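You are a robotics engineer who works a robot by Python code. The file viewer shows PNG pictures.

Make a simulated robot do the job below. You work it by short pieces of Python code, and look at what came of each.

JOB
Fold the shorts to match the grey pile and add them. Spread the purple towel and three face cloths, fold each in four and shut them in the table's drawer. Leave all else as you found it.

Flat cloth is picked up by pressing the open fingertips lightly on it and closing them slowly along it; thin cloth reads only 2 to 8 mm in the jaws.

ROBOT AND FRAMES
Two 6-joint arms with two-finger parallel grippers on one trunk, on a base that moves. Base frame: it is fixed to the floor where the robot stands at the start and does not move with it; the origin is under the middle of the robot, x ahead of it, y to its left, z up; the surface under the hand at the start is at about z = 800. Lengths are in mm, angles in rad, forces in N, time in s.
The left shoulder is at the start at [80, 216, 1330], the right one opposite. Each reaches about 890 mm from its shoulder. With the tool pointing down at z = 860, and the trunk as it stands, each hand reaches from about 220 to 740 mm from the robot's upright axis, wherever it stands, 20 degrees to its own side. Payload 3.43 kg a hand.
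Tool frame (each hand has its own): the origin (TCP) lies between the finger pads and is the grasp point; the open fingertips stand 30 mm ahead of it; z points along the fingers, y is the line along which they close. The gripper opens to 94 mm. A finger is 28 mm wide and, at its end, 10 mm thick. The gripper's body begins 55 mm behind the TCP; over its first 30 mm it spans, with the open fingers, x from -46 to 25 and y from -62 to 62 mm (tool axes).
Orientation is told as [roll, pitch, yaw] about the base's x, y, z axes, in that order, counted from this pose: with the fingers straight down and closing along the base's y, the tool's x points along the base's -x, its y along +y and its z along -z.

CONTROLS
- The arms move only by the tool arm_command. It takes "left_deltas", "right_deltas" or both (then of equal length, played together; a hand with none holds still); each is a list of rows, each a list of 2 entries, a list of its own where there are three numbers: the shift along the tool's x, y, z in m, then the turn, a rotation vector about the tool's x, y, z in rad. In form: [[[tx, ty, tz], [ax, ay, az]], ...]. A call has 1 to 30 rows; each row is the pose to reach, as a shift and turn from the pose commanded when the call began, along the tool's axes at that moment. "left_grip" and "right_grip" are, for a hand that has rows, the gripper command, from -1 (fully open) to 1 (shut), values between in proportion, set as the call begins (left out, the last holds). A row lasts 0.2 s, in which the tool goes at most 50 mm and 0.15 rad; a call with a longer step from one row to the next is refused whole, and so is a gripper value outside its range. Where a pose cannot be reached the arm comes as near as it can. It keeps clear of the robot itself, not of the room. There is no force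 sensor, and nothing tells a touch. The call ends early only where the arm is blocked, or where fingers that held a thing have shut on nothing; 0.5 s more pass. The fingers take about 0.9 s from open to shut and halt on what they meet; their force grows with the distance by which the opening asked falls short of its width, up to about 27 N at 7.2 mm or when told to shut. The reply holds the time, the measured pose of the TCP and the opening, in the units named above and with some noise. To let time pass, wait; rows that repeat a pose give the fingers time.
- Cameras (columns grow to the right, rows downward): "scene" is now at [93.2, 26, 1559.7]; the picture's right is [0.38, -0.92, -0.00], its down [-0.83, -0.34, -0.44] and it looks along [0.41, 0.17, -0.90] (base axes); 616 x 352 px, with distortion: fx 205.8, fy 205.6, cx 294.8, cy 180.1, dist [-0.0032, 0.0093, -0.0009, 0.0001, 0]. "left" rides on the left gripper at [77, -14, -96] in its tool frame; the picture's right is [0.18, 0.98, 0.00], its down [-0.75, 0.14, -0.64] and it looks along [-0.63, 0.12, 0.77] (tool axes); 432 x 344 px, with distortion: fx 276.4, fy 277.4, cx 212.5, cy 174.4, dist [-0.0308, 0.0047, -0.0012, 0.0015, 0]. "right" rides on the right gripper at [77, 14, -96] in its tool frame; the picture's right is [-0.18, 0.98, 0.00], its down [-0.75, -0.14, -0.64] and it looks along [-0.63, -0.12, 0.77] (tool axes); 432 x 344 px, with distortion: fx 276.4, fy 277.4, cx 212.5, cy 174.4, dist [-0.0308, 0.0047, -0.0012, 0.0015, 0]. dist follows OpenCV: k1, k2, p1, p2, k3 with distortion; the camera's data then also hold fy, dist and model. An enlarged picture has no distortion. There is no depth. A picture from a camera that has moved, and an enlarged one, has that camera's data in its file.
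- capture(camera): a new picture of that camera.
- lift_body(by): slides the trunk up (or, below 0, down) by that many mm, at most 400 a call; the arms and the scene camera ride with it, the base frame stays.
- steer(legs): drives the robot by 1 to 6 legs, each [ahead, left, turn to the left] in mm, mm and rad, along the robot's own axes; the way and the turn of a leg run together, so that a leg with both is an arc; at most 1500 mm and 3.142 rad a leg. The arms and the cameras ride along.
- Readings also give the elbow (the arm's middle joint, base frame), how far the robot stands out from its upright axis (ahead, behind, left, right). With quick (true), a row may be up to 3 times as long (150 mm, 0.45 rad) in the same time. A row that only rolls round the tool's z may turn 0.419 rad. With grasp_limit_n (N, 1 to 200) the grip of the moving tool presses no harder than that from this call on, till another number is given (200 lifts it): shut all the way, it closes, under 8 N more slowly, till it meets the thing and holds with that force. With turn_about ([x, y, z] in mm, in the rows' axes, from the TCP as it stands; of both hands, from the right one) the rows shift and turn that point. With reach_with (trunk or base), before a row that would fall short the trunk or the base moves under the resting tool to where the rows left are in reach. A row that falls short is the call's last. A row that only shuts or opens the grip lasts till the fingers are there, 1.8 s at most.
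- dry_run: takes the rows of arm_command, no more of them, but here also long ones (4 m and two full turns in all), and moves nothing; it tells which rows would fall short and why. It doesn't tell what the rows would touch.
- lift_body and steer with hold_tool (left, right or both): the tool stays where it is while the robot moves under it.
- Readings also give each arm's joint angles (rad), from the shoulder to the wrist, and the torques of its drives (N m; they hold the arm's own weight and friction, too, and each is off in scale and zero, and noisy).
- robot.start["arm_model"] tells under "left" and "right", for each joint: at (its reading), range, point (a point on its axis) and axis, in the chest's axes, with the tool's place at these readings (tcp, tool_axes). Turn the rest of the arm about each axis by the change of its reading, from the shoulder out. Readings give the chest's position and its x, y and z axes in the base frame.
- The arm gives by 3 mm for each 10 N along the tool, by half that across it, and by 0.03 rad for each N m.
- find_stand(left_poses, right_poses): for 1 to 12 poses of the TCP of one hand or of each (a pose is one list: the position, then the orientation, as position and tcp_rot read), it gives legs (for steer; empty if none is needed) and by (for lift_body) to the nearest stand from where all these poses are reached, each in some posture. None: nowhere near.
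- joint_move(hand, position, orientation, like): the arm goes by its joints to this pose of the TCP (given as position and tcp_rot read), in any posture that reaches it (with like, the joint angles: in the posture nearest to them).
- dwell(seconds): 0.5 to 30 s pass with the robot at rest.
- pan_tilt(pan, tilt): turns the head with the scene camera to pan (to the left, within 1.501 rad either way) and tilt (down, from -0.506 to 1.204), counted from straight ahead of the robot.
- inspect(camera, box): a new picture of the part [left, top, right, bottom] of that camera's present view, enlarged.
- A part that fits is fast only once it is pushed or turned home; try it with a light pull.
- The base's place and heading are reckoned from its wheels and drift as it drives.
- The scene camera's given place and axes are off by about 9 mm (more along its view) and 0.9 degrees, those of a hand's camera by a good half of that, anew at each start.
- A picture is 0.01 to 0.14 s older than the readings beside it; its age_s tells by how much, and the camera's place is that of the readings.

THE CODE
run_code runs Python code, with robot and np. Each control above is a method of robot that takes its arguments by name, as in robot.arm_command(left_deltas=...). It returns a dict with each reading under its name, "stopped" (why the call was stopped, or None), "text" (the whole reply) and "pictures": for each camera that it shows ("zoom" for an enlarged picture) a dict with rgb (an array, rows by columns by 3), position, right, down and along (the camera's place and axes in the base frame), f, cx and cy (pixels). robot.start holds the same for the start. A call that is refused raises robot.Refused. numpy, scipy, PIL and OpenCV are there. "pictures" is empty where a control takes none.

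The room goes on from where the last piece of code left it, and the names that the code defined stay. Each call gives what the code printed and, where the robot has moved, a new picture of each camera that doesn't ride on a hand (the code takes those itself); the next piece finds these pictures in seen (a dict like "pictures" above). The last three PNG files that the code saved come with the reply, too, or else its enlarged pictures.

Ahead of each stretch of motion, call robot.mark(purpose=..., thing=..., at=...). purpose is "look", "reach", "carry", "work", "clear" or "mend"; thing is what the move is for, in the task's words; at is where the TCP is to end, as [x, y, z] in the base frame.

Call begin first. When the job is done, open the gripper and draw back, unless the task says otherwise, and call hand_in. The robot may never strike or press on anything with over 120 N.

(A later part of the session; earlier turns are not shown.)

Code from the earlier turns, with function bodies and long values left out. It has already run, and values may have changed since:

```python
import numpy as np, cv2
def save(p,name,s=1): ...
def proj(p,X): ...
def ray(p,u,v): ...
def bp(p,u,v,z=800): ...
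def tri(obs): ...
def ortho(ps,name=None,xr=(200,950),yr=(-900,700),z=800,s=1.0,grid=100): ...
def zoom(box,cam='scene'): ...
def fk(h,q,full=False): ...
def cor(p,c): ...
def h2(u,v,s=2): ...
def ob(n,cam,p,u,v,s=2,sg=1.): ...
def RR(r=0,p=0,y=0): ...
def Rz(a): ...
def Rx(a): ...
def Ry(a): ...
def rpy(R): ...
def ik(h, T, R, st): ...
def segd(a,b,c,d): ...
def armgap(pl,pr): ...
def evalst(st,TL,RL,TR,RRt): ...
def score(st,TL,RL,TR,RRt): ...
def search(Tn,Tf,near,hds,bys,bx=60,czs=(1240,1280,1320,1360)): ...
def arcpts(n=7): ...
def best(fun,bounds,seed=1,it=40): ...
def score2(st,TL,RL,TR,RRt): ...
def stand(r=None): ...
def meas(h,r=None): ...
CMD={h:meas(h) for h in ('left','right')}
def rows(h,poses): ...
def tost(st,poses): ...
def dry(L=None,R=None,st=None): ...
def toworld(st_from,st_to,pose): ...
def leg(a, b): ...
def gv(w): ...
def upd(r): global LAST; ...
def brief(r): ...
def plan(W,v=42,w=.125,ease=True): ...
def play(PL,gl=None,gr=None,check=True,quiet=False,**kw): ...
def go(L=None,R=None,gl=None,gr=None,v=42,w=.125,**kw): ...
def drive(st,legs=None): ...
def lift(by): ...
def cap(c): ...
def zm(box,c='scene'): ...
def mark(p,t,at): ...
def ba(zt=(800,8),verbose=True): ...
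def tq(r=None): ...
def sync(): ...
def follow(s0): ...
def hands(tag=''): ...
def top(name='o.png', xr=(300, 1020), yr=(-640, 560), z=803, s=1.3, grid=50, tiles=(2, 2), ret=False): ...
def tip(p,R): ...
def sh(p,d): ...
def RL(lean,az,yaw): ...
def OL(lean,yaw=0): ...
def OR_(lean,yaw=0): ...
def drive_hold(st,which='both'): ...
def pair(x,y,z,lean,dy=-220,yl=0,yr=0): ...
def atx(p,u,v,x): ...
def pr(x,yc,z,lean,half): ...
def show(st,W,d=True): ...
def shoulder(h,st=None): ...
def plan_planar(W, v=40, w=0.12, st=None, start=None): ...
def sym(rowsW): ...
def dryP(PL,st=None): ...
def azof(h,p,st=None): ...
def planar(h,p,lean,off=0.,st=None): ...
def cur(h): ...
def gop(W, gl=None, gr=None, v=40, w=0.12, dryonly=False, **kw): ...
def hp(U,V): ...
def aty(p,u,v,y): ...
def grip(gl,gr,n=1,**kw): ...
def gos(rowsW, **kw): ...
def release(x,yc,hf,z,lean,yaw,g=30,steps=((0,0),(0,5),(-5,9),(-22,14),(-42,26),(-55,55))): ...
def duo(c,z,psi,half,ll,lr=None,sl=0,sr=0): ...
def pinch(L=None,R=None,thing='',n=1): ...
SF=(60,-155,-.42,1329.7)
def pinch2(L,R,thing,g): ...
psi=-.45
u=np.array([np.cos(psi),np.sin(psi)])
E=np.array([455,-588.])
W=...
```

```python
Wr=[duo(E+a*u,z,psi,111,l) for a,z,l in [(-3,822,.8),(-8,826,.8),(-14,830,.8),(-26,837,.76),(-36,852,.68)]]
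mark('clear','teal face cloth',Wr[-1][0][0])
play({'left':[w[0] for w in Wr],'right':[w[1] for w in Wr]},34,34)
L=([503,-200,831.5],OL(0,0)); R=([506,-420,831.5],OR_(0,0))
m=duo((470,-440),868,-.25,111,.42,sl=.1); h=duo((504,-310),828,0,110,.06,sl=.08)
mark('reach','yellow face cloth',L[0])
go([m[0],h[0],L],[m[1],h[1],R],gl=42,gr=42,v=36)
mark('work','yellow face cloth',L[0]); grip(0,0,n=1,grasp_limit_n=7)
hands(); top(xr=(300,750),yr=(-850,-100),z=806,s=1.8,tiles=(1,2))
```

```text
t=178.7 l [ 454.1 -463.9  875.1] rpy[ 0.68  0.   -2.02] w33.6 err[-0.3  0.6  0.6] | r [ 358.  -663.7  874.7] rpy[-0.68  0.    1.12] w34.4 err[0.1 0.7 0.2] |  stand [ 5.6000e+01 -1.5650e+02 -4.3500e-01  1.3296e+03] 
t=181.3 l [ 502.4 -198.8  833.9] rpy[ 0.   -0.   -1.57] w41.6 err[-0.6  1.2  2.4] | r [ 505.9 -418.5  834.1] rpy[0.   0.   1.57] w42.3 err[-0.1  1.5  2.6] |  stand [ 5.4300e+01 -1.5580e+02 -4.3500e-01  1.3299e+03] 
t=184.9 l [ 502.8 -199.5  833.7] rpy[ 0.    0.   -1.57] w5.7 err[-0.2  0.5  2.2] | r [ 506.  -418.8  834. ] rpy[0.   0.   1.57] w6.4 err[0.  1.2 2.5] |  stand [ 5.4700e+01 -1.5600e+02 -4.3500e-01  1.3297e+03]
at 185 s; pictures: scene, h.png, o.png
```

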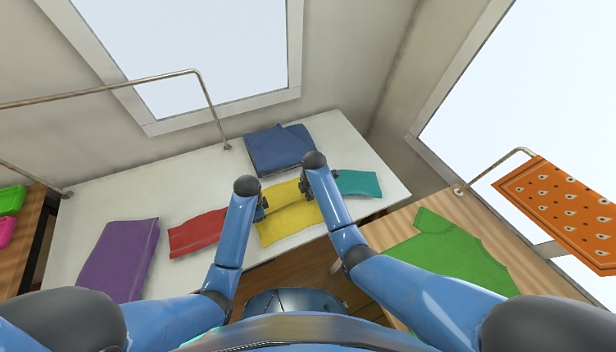

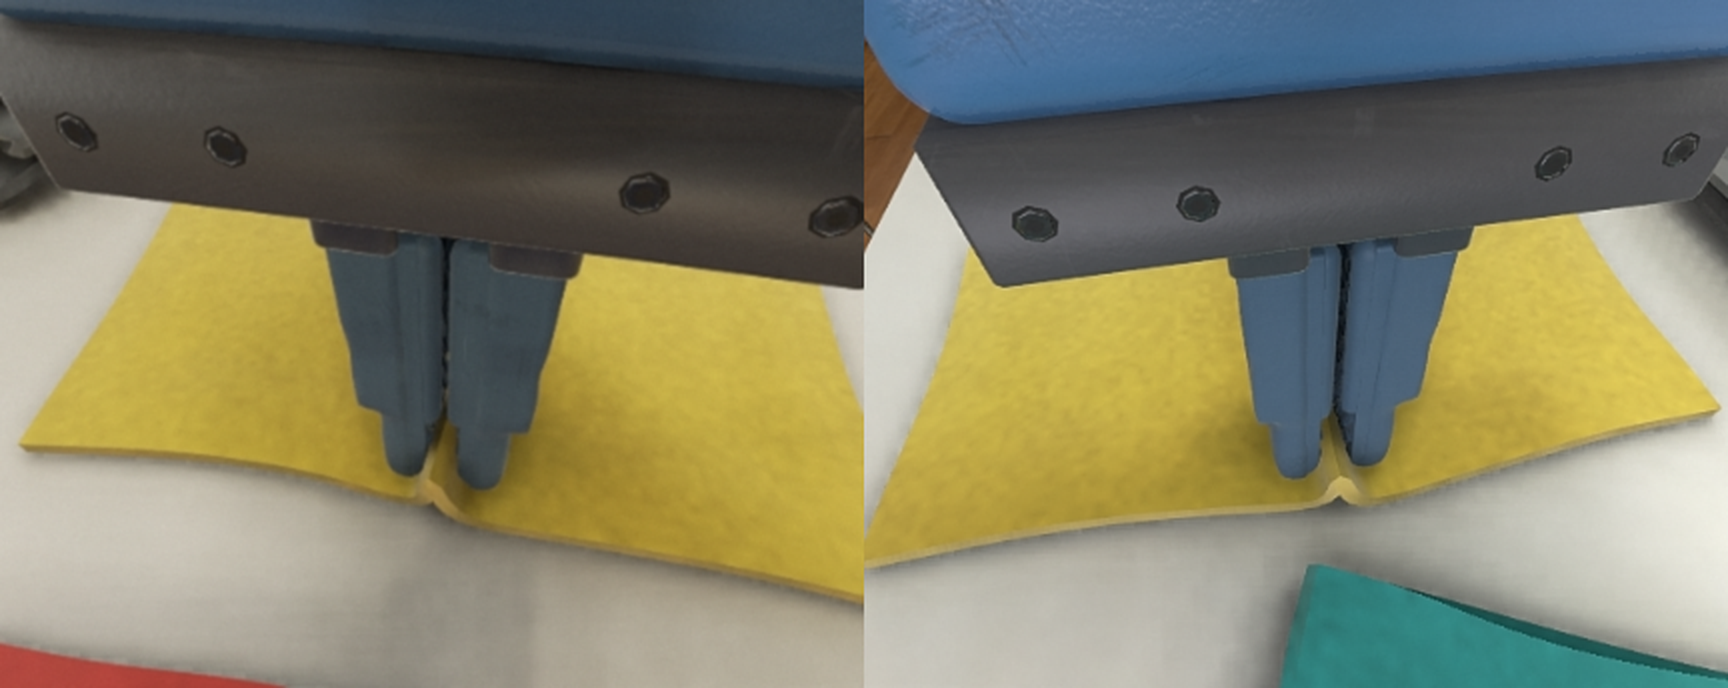

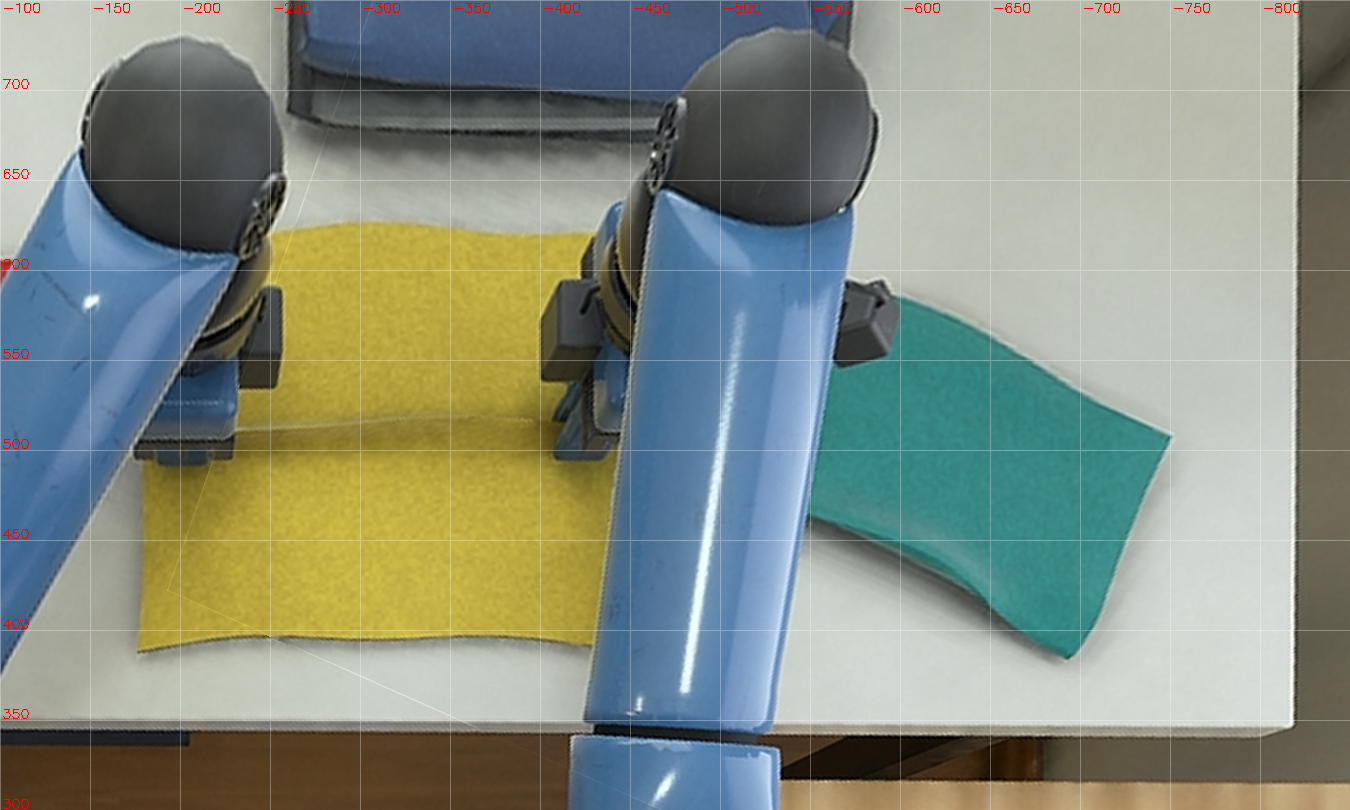

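```python
psi=-.15; u=np.array([np.cos(psi),np.sin(psi)]); E=np.array([472,-292.])
W=[duo((505,-310),830,0,110,.08,sl=.05),duo((530,-311),900,-.05,110,.38,sl=.12),duo(E+150*u,935,psi,110,.58,sl=.1),duo(E+118*u,912,psi,110,.65,sl=.1),duo(E+85*u,887,psi,110,.72,sl=.1),duo(E+30*u,840,psi,111,.76,sl=.1),duo(E,822,psi,111,.76,sl=.1)]
Wr=[duo(E+a*u,z,psi,111,l,sl=.1) for a,z,l in [(-3,823,.76),(-8,827,.76),(-14,831,.76),(-26,838,.72),(-36,852,.64),(-38,876,.56)]]
print(dry([w[0] for w in W+Wr],[w[1] for w in W+Wr]))
mark('work','yellow face cloth',W[-1][0][0])
go([w[0] for w in W],[w[1] for w in W],gl=0,gr=0,v=26,grasp_limit_n=200)
hands('a')
mark('clear','yellow face cloth',Wr[-1][0][0])
play({'left':[w[0] for w in Wr],'right':[w[1] for w in Wr]},34,34)
hands(); top(xr=(300,750),yr=(-850,-100),z=808,s=1.8,tiles=(1,2))
```

```text
every row is in reach
t=188.8 l [ 469.2 -175.7  842.7] rpy[ 0.76 -0.08 -1.78] w4.6 err[-0.2  0.7 -0.2] | r [ 435.7 -398.   842.9] rpy[-0.76  0.    1.42] w5.9 err[ 0.   0.8 -0.1] |  stand [ 5.5900e+01 -1.5620e+02 -4.3500e-01  1.3297e+03] 
t=190.5 l [ 436.  -171.   900.5] rpy[ 0.56 -0.09 -1.78] w33.6 err[-0.3  0.4  0.1] | r [ 402.4 -393.5  900.1] rpy[-0.56  0.    1.42] w33.9 err[-0.2  0.3 -0.5] |  stand [ 5.6600e+01 -1.5670e+02 -4.3500e-01  1.3296e+03]
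at 190 s; pictures: scene, ha.png, h.png, o.png
```

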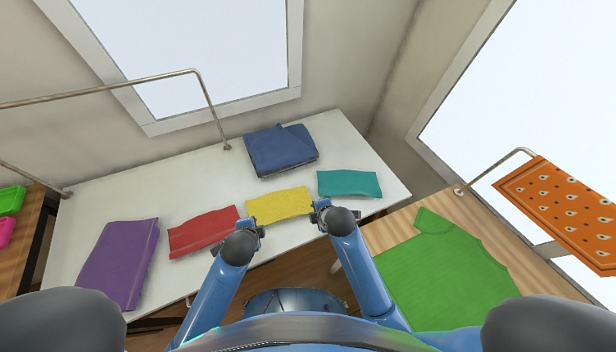

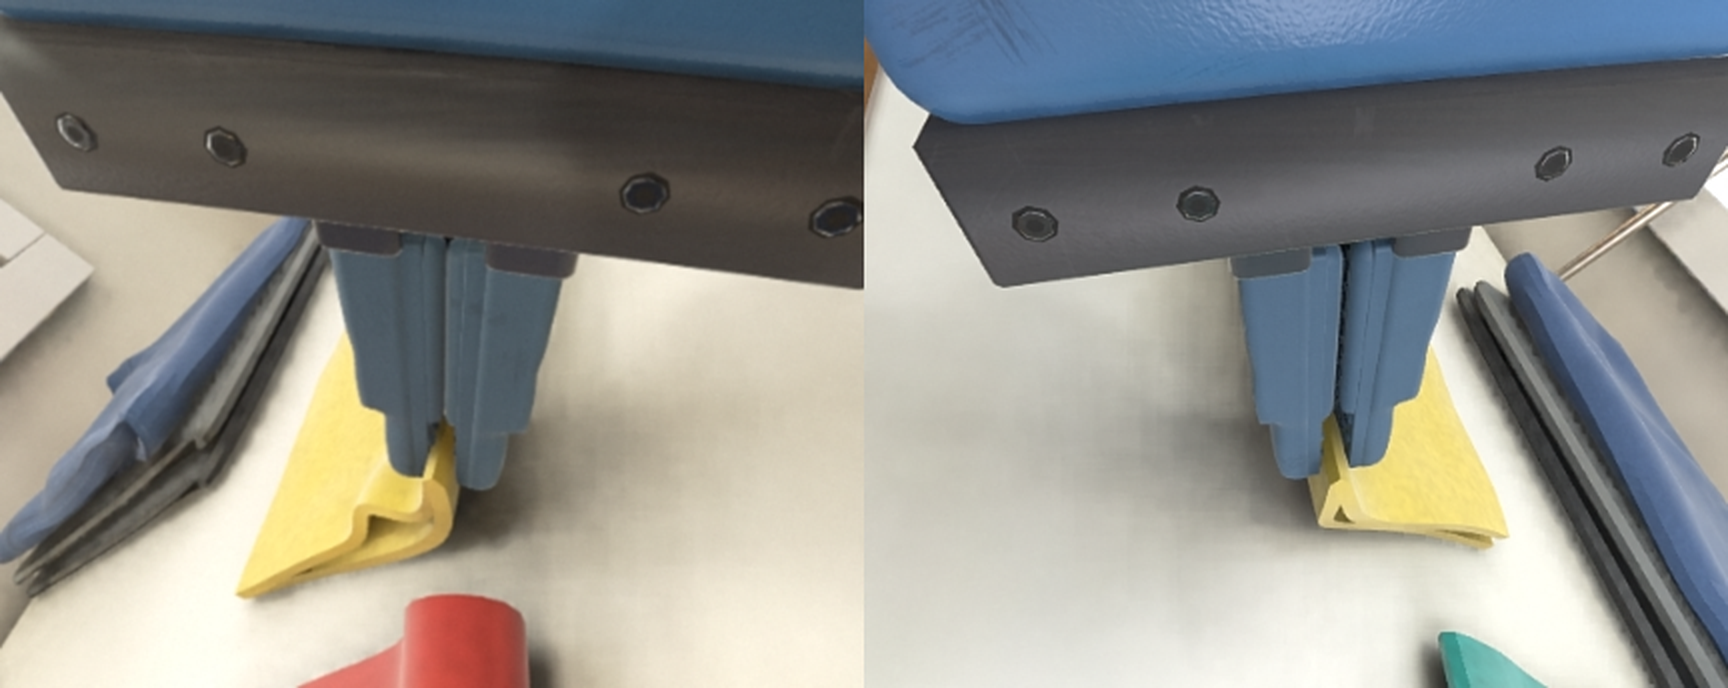

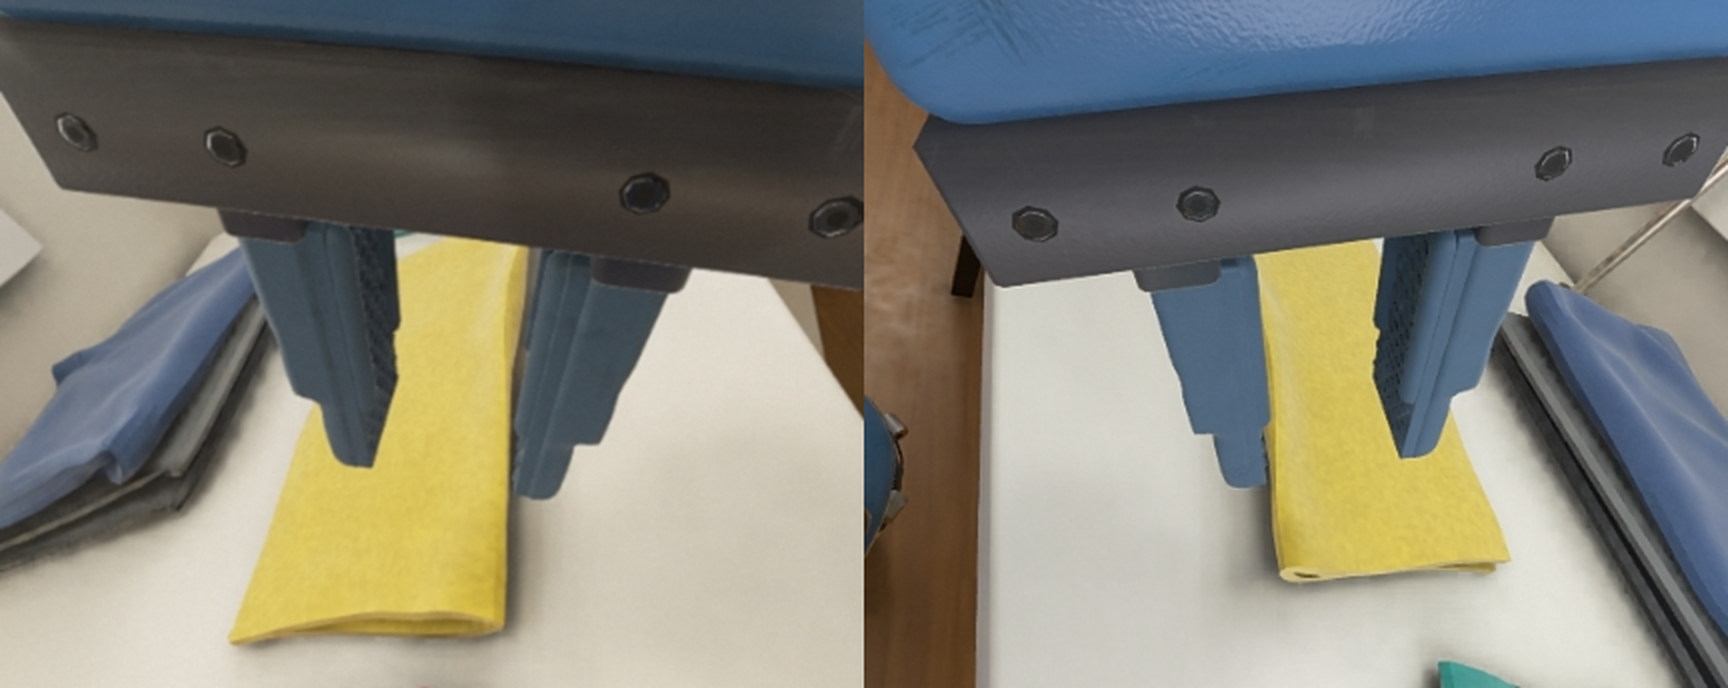

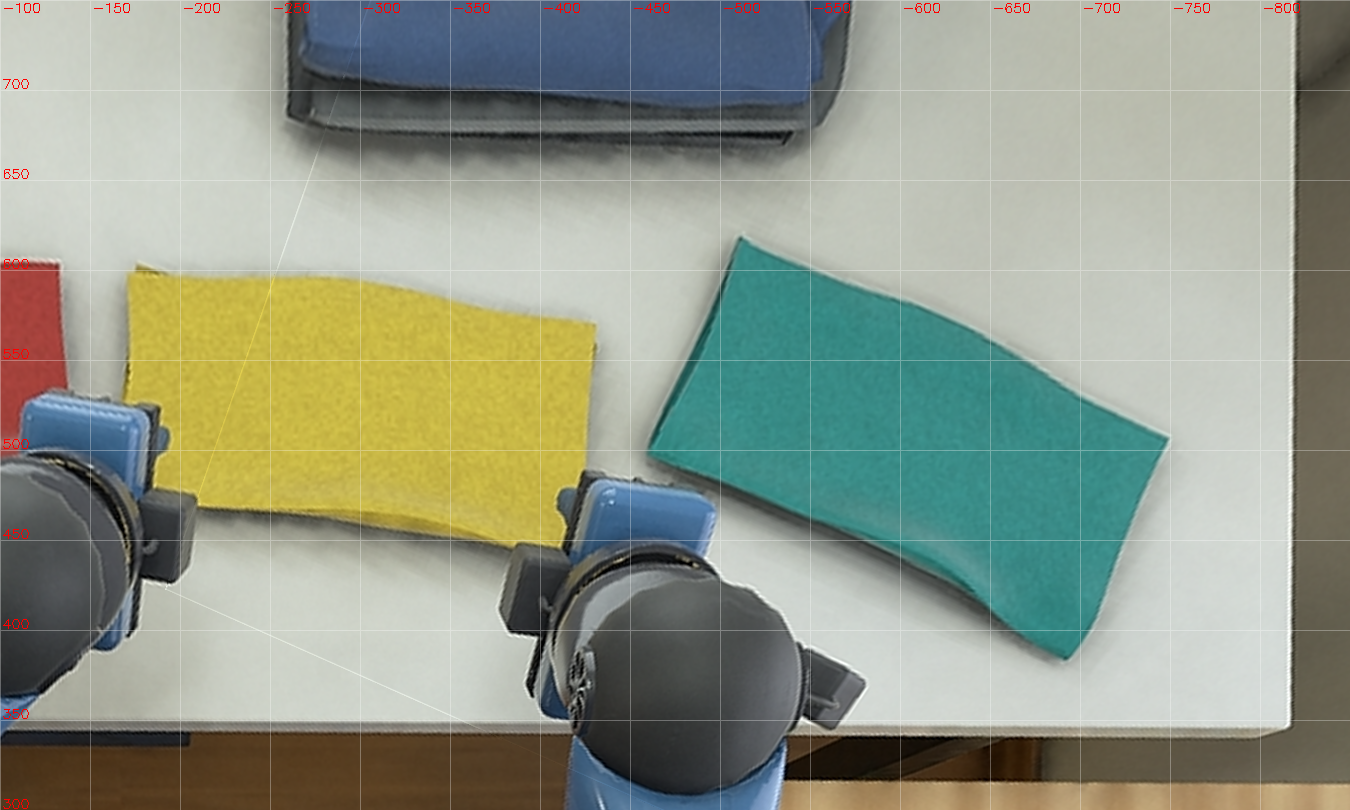

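```python
mark('reach','drawer',[225,49,900])
drive((-130,-100,0,1329.7))
ZH=zm([200,190,330,260]); save(ZH,'z1.png',2)
l,r=hands(); l=cor(l,'left'); r=cor(r,'right')
top(xr=(200,750),yr=(-800,500),z=808,s=1.2,tiles=(1,3))
```

```text
t=192.7 l [219.3  49.8 900.8] rpy[ 0.56 -0.09 -1.33] w33.6 err[0.2 0.8 0.3] | r [ 285.1 -165.9  900.4] rpy[-0.56  0.    1.86] w33.9 err[ 0.9  0.3 -0.3] |  stand [-1.3010e+02 -1.0080e+02  9.0000e-03  1.3297e+03]
at 193 s; pictures: scene, z1.png, h.png, o.png
```

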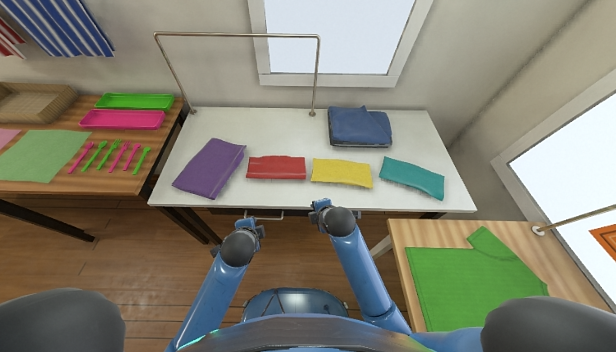

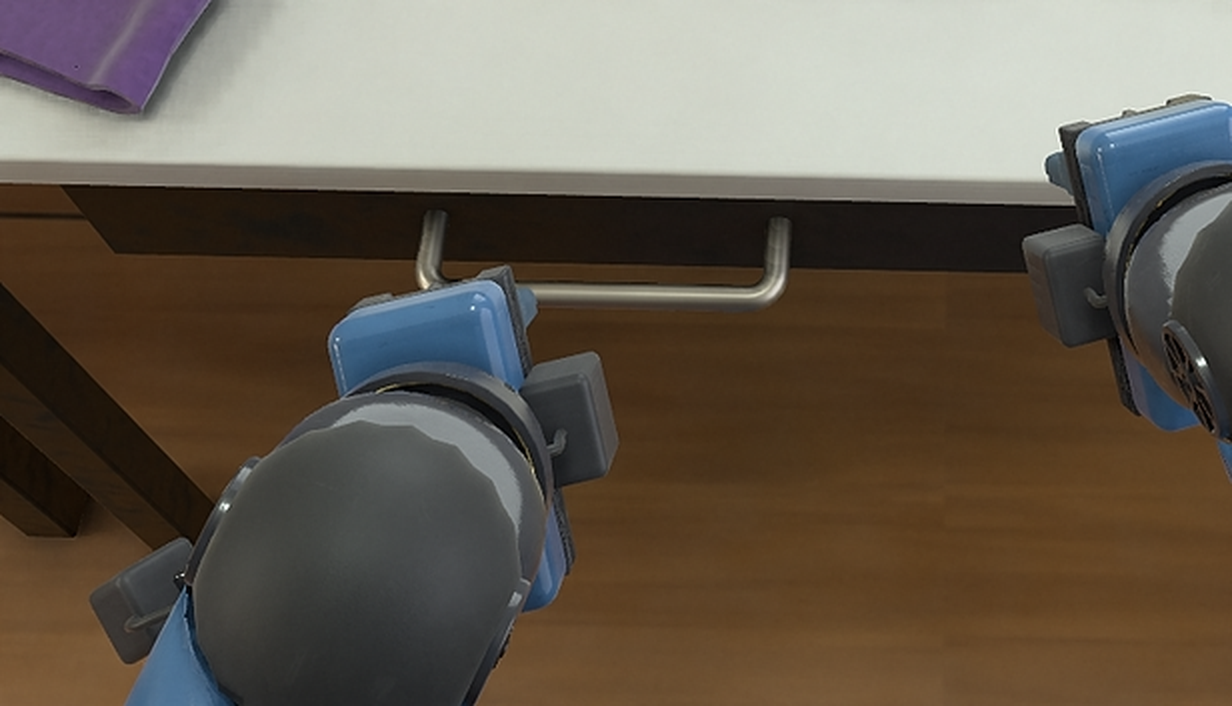

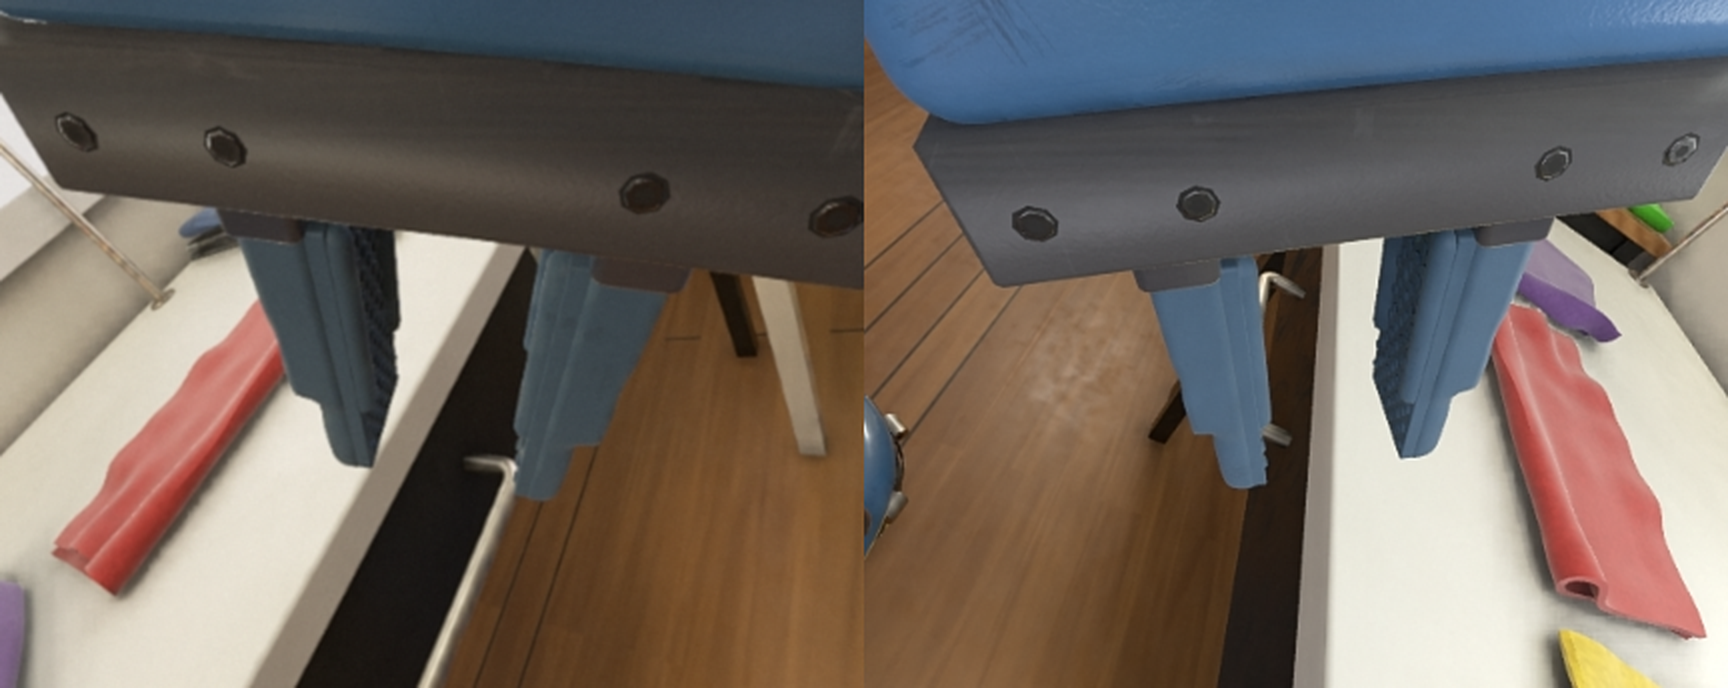

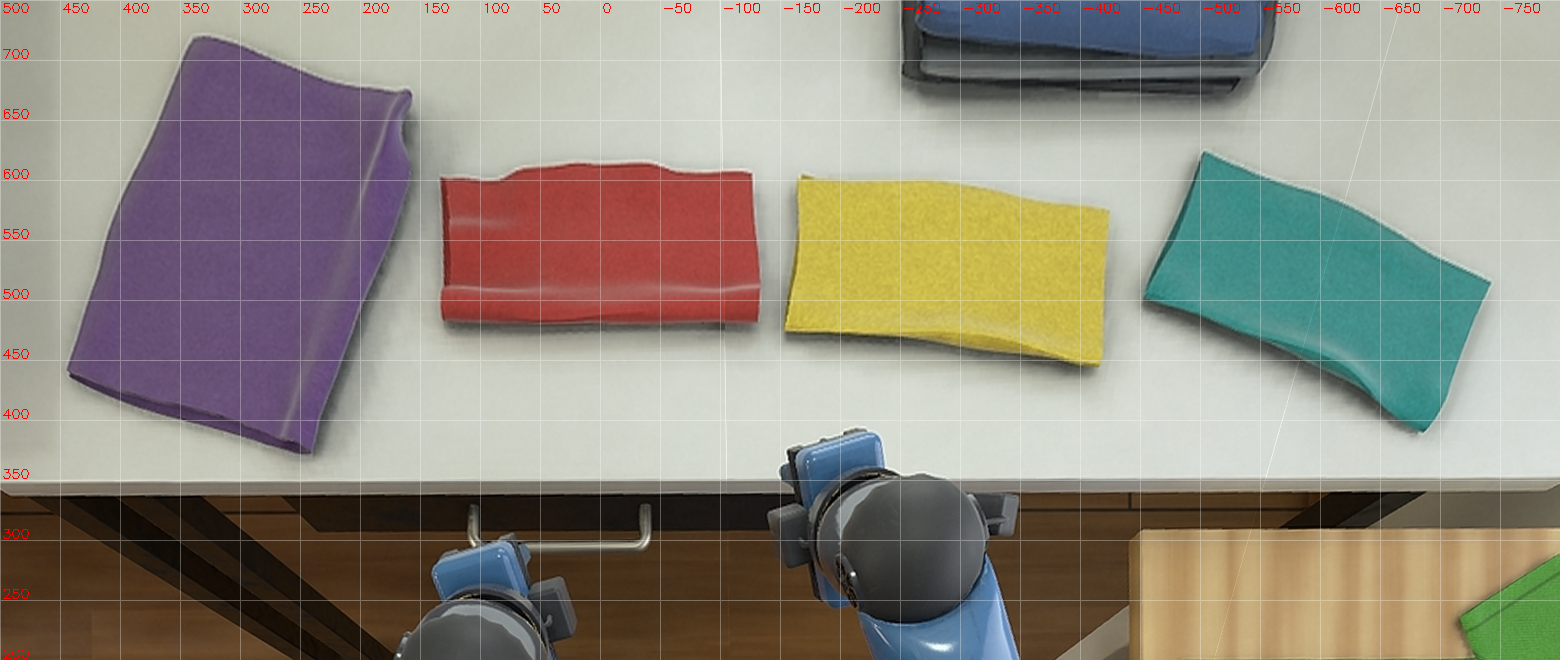

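```python
print('footR',tri([(l,*hp(468,463)),(r,*hp(1287,440)),(ZH,*h2(779,224))]))
print('footL',tri([(r,*hp(1301,294)),(ZH,*h2(435,217))]))
print('bendR',tri([(l,*hp(511,469)),(ZH,*h2(770,291))]))
print('bendL',tri([(r,*hp(1268,279)),(ZH,*h2(429,283))]))
for z in (720,725,730): print(z,bp(ZH,*h2(650,296),z).round(1),bp(l,*hp(470,585),z).round(1))
print('panel bottom',atx(ZH,*h2(118,252),372).round(),'table underside',atx(ZH,*h2(600,195),352).round())
```

```text
footR (array([368.68316328, -31.13276731, 715.63040646]), [array([1. , 0.2]), array([ 0.5, -0.2]), array([0.1, 0.7])])
footL (array([369.62499115, 131.21058984, 713.32800027]), [array([-0.1, -0. ]), array([-0. ,  0.1])])
bendR (array([334.11949095, -29.53660842, 717.01763119]), [array([ 1. , -0.1]), array([0.5, 1.2])])
bendL (array([337.05259068, 129.06023119, 712.44581906]), [array([0., 0.]), array([ 0. , -0.1])])
720 [330.2  25.3 720. ] [326.5  41.9 720. ]
725 [328.1  24.6 725. ] [322.8  43.3 725. ]
730 [326.1  23.9 730. ] [319.2  44.7 730. ]
panel bottom [372. 300. 658.] table underside [352.  43. 779.]
at 193 s; pictures: none, as the robot has not moved
```

```python
sync()
def onbar(xb,lean,back=16,y=92,zb=715):
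    R=OL(lean); return (np.array([xb,y,zb])-(29-back)*R[:,2],R)
print(dry([onbar(333,.75),onbar(230,.6),onbar(130,.35),onbar(50,.15)]))
mark('reach','drawer',onbar(333,.75)[0])
go([tip([270,80,810],OL(.68,.05)),onbar(333,.75,back=-22)],[tip([380,-220,890],RR(-.25,-.35,1.0)),tip([470,-270,890],RR(0,-.3,0))],gl=30,gr=60)
l,r=hands(); l=cor(l,'left')
```

```text
every row is in reach
t=196.6 l [299.1  91.8 752.8] rpy[ 0.75  0.   -1.57] w29.5 err[ 0.9 -0.2  0.5] | r [ 462.4 -270.7  917.9] rpy[ 0.   -0.29  0.  ] w59.9 err[ 1.  -0.7  0.2] |  stand [-1.2930e+02 -1.0090e+02  9.0000e-03  1.3297e+03]
at 197 s; pictures: scene, h.png
```

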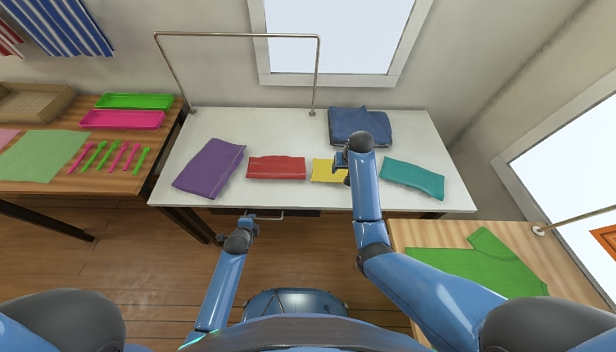

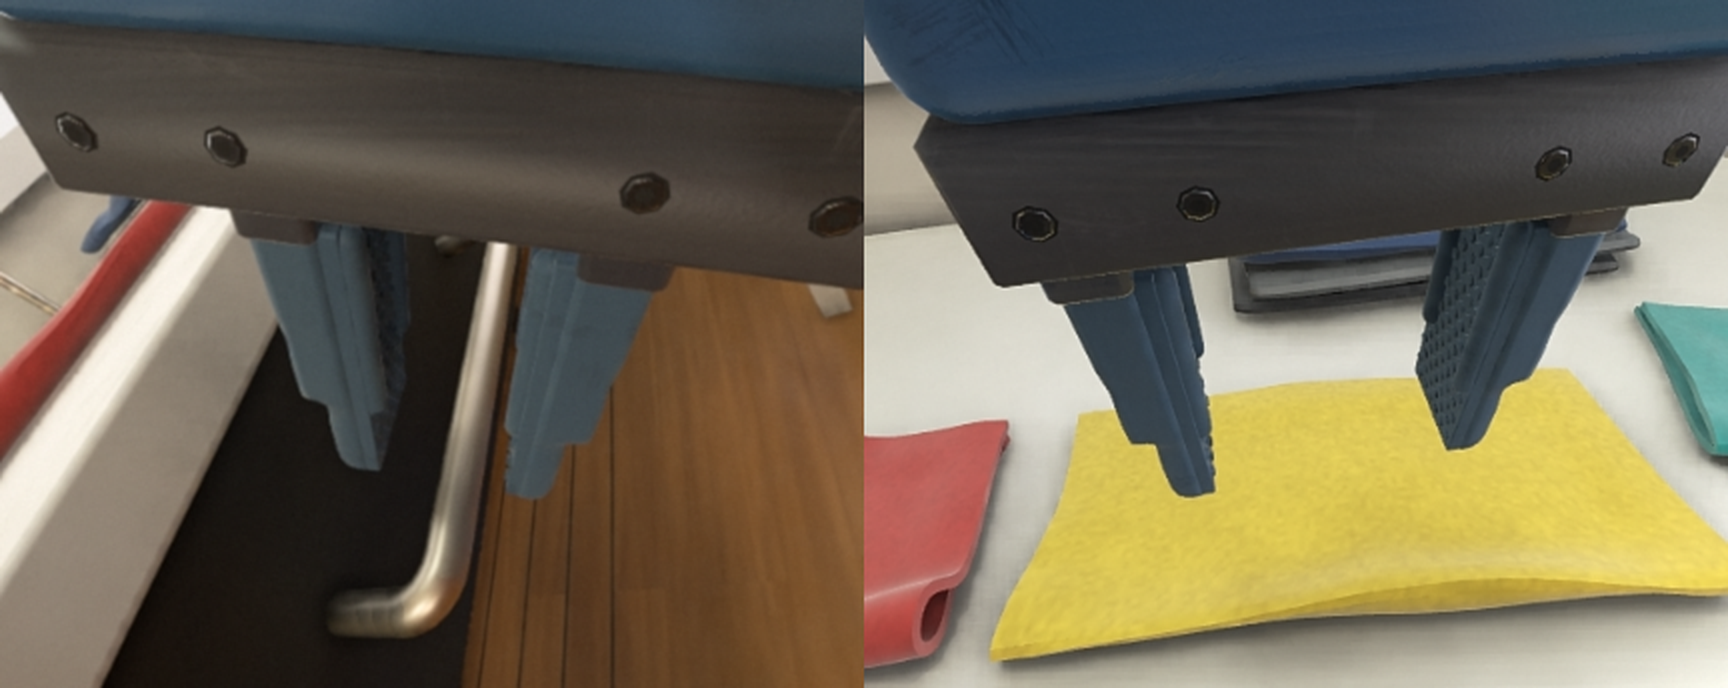

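```python
print('bendL',tri([(l,*hp(430,603)),(ZH,*h2(429,283))])); print('footL',tri([(l,*hp(335,613)),(ZH,*h2(435,217))]))
T,A=meas('left')
for c in [(465,450),(490,320),(450,530)]:
    X=bp(l,*hp(*c),715); print(X.round(1),(A.T@(X-T)).round(1))
```

```text
bendL (array([335.21853569, 127.49722532, 713.09662251]), [array([ 3.2, -2. ]), array([1.2, 1.5])])
footL (array([367.89079048, 129.65704381, 715.91252461]), [array([ 1.5, -1.2]), array([0.8, 0.7])])
[328.8  86.2 715. ] [-5.6 -4.  47.9]
[328.1  36.5 715. ] [-55.3  -4.5  47.4]
[329.  109.5 715. ] [17.7 -3.8 48. ]
at 197 s; pictures: none, as the robot has not moved
```

```python
def onbar(xb,lean,back=17,y=92,zb=714):
    R=OL(lean); return (np.array([xb,y,zb])-(29-back)*R[:,2],R)
go([onbar(331,.75)],v=20)
mark('work','drawer',onbar(131,.35)[0])
grip(0,None); tq(); hands('a')
```

```text
t=197.5 l [323.7  92.2 722.6] rpy[ 0.75  0.   -1.57] w29.5 err[ 0.9  0.2 -0.2] | r [ 462.6 -270.5  917. ] rpy[ 0.  -0.3  0. ] w59.9 err[ 1.2 -0.5 -0.7] |  stand [-1.2900e+02 -1.0090e+02  9.0000e-03  1.3297e+03] 
t=198.2 l [323.6  92.2 722.1] rpy[ 0.75 -0.   -1.57] w11.8 err[ 0.8  0.2 -0.7] | r [ 461.9 -270.6  917.4] rpy[ 0.  -0.3  0. ] w59.9 err[ 0.5 -0.6 -0.3] |  stand [-1.2930e+02 -1.0090e+02  9.0000e-03  1.3296e+03] 
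tq L [-0.21, 4.73, -0.29, 8.24, -0.23, 0.69, -0.14] R [0.3, 14.43, 0.24, 7.76, -0.11, 0.51, -0.16]
at 198 s; pictures: scene, ha.png
```

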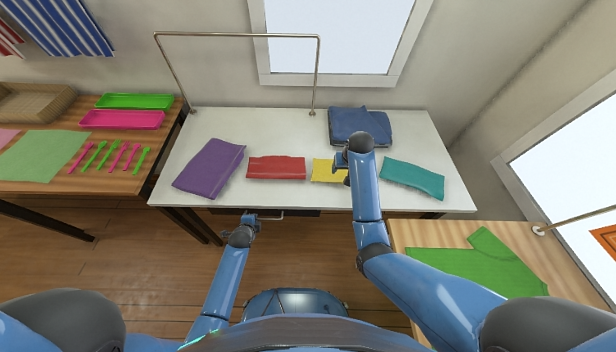

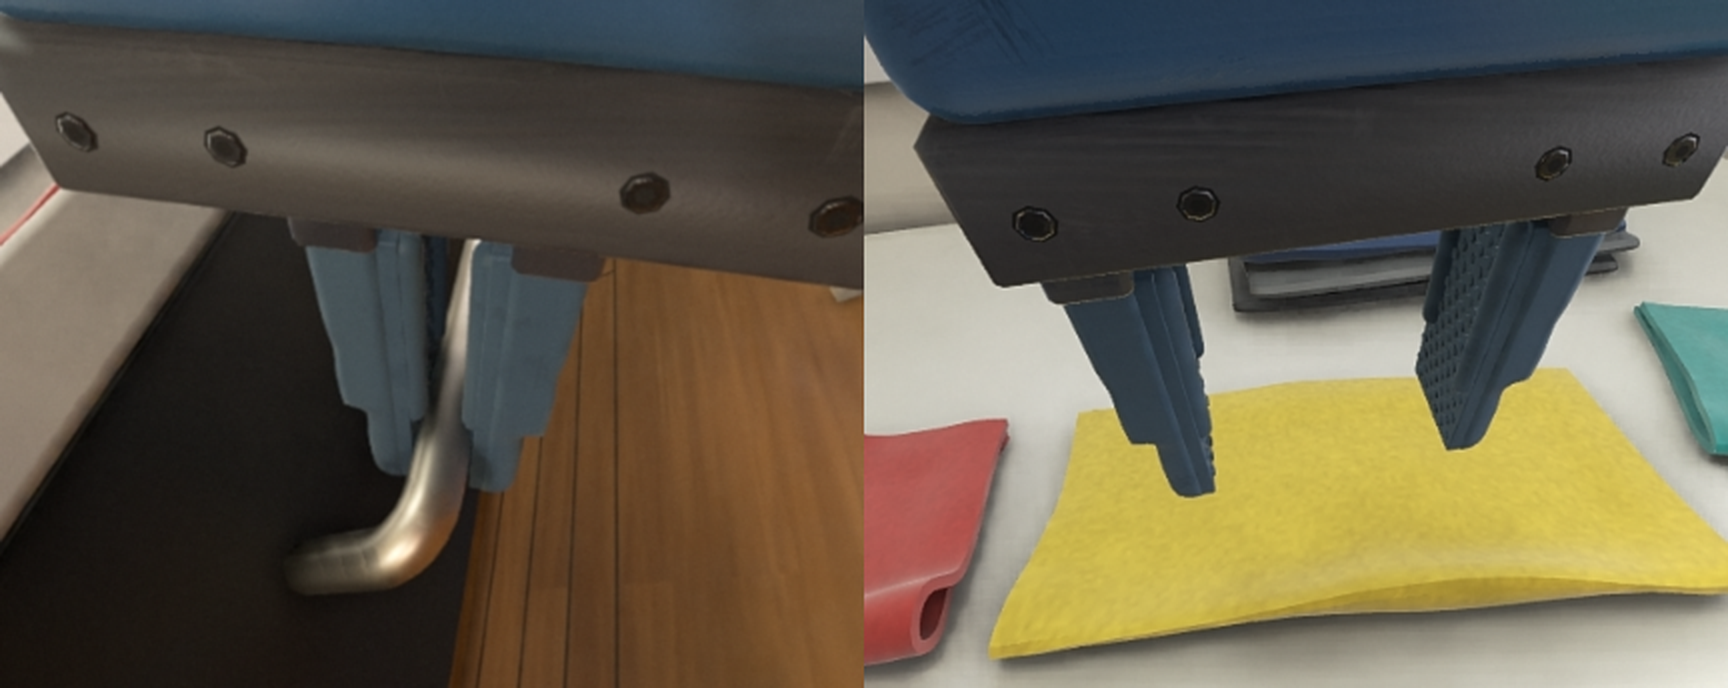

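```python
xs=[327,318,302,280,255,230,205,180,158,140,131]
play({'left':[onbar(x,np.interp(x,[131,331],[.42,.75])) for x in xs]}); tq()
hands(); ZD=zm([190,190,350,310]); save(ZD,'z1.png',2)
```

```text
t=200.9 l [133.8  91.9 725.9] rpy[ 0.44 -0.   -1.56] w11.8 err[ 7.7 -0.1  0.9] | r [ 463.1 -269.9  916.7] rpy[ 0.   -0.29  0.  ] w59.9 err[ 1.7  0.1 -1. ] |  stand [-1.2760e+02 -9.9900e+01  9.0000e-03  1.3297e+03] 
tq L [-1.83, -9.6, -0.17, 3.53, 0.87, -2.11, -0.3] R [0.6, 13.78, 0.33, 8.03, -0.09, 0.56, -0.13]
at 201 s; pictures: scene, h.png, z1.png
```

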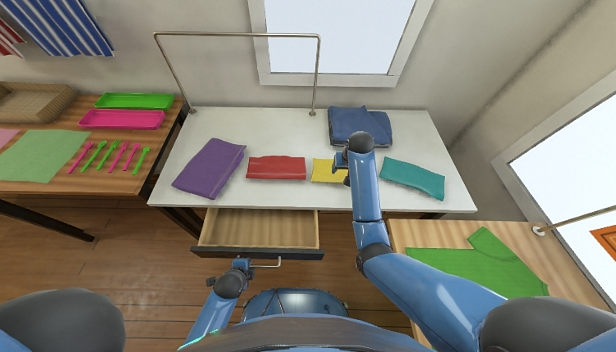

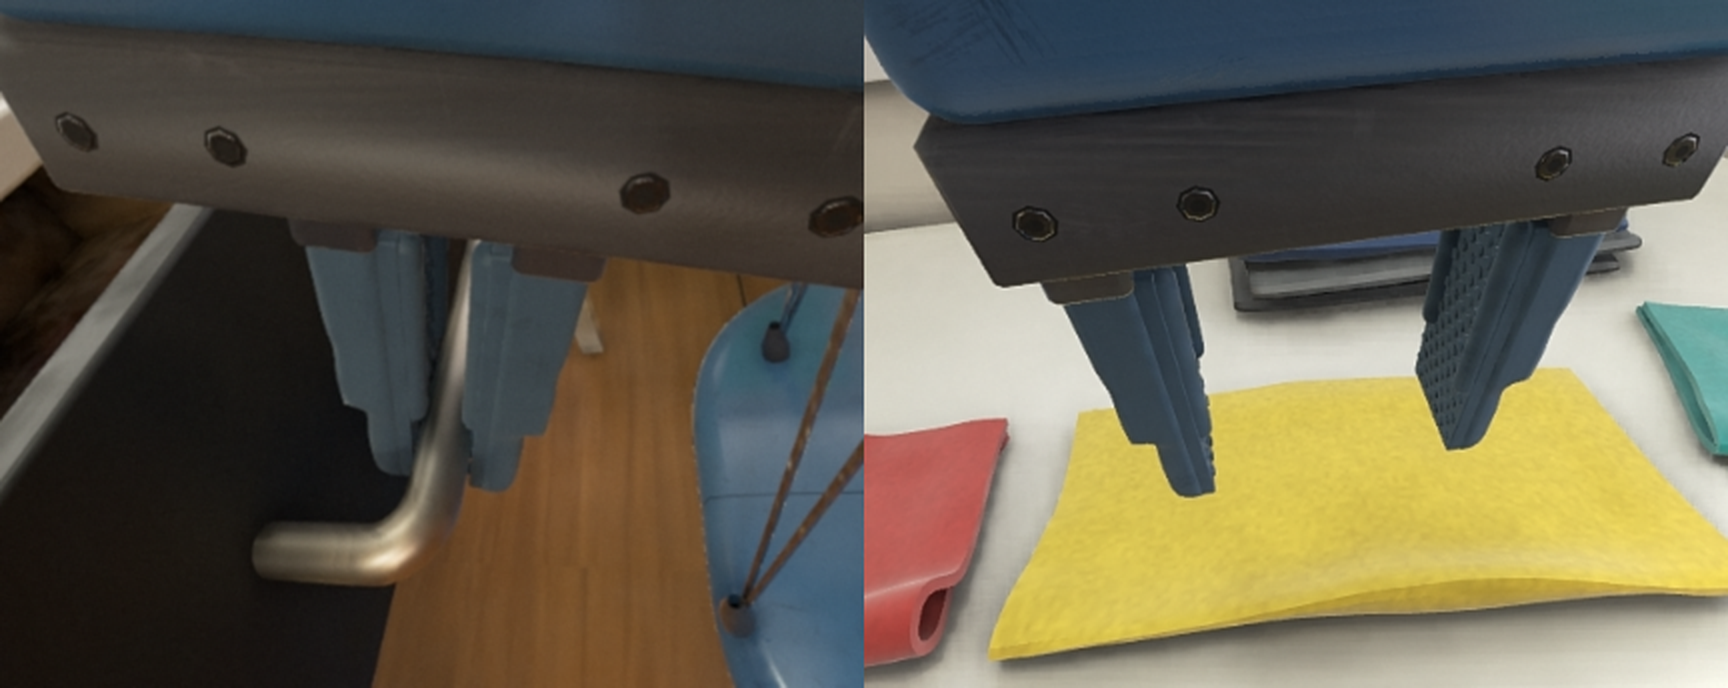

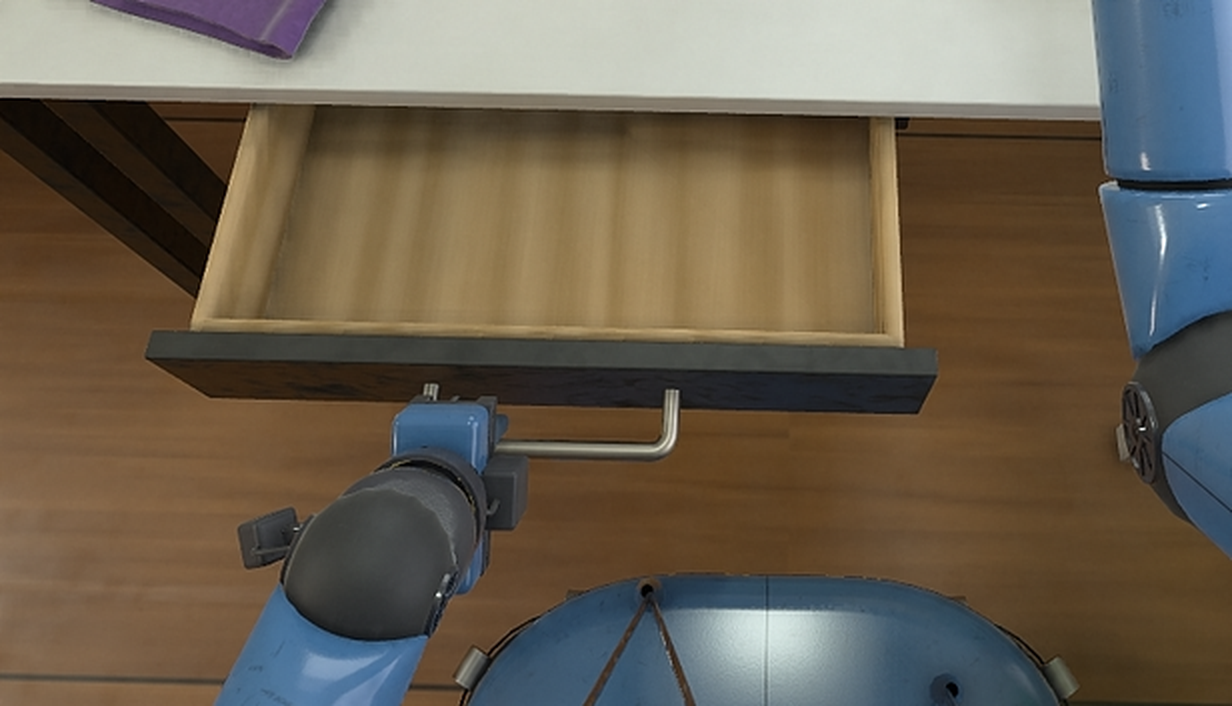

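```python
mark('work','drawer',onbar(48,.17)[0])
def pullto(xs): return play({'left':[onbar(x,np.interp(x,[40,131],[.15,.42])) for x in xs]})
pullto([125,116,108]); tq()
e=meas('left')[0][0]-CMD['left'][0][0]
if e<12:
    pullto([98,84,70,57,48]); tq()
hands(); ZD=zm([180,190,350,320]); save(ZD,'z1.png',2)
```

```text
t=201.9 l [111.3  91.9 726.6] rpy[ 0.37 -0.   -1.56] w11.8 err[ 7.4 -0.1  1.3] | r [ 463.3 -269.5  916.6] rpy[ 0.   -0.29  0.  ] w59.9 err[ 1.9  0.5 -1.1] |  stand [-1.2750e+02 -1.0020e+02  9.0000e-03  1.3297e+03] 
tq L [-1.91, -9.96, -0.29, 3.09, 1.15, -2.3, -0.25] R [0.96, 13.62, 0.18, 7.91, -0.06, 0.53, -0.17]
t=203.3 l [ 53.8  91.8 728.3] rpy[ 0.2  -0.   -1.56] w11.8 err[ 7.9 -0.2  2.5] | r [ 463.1 -269.8  916.6] rpy[ 0.   -0.29  0.  ] w59.9 err[ 1.7  0.2 -1.1] |  stand [-1.2780e+02 -1.0050e+02  9.0000e-03  1.3296e+03] 
tq L [-1.29, -11.39, -0.2, 1.91, 1.39, -2.74, -0.31] R [0.3, 13.97, 0.0, 7.33, -0.07, 0.58, -0.08]
at 203 s; pictures: scene, h.png, z1.png
```

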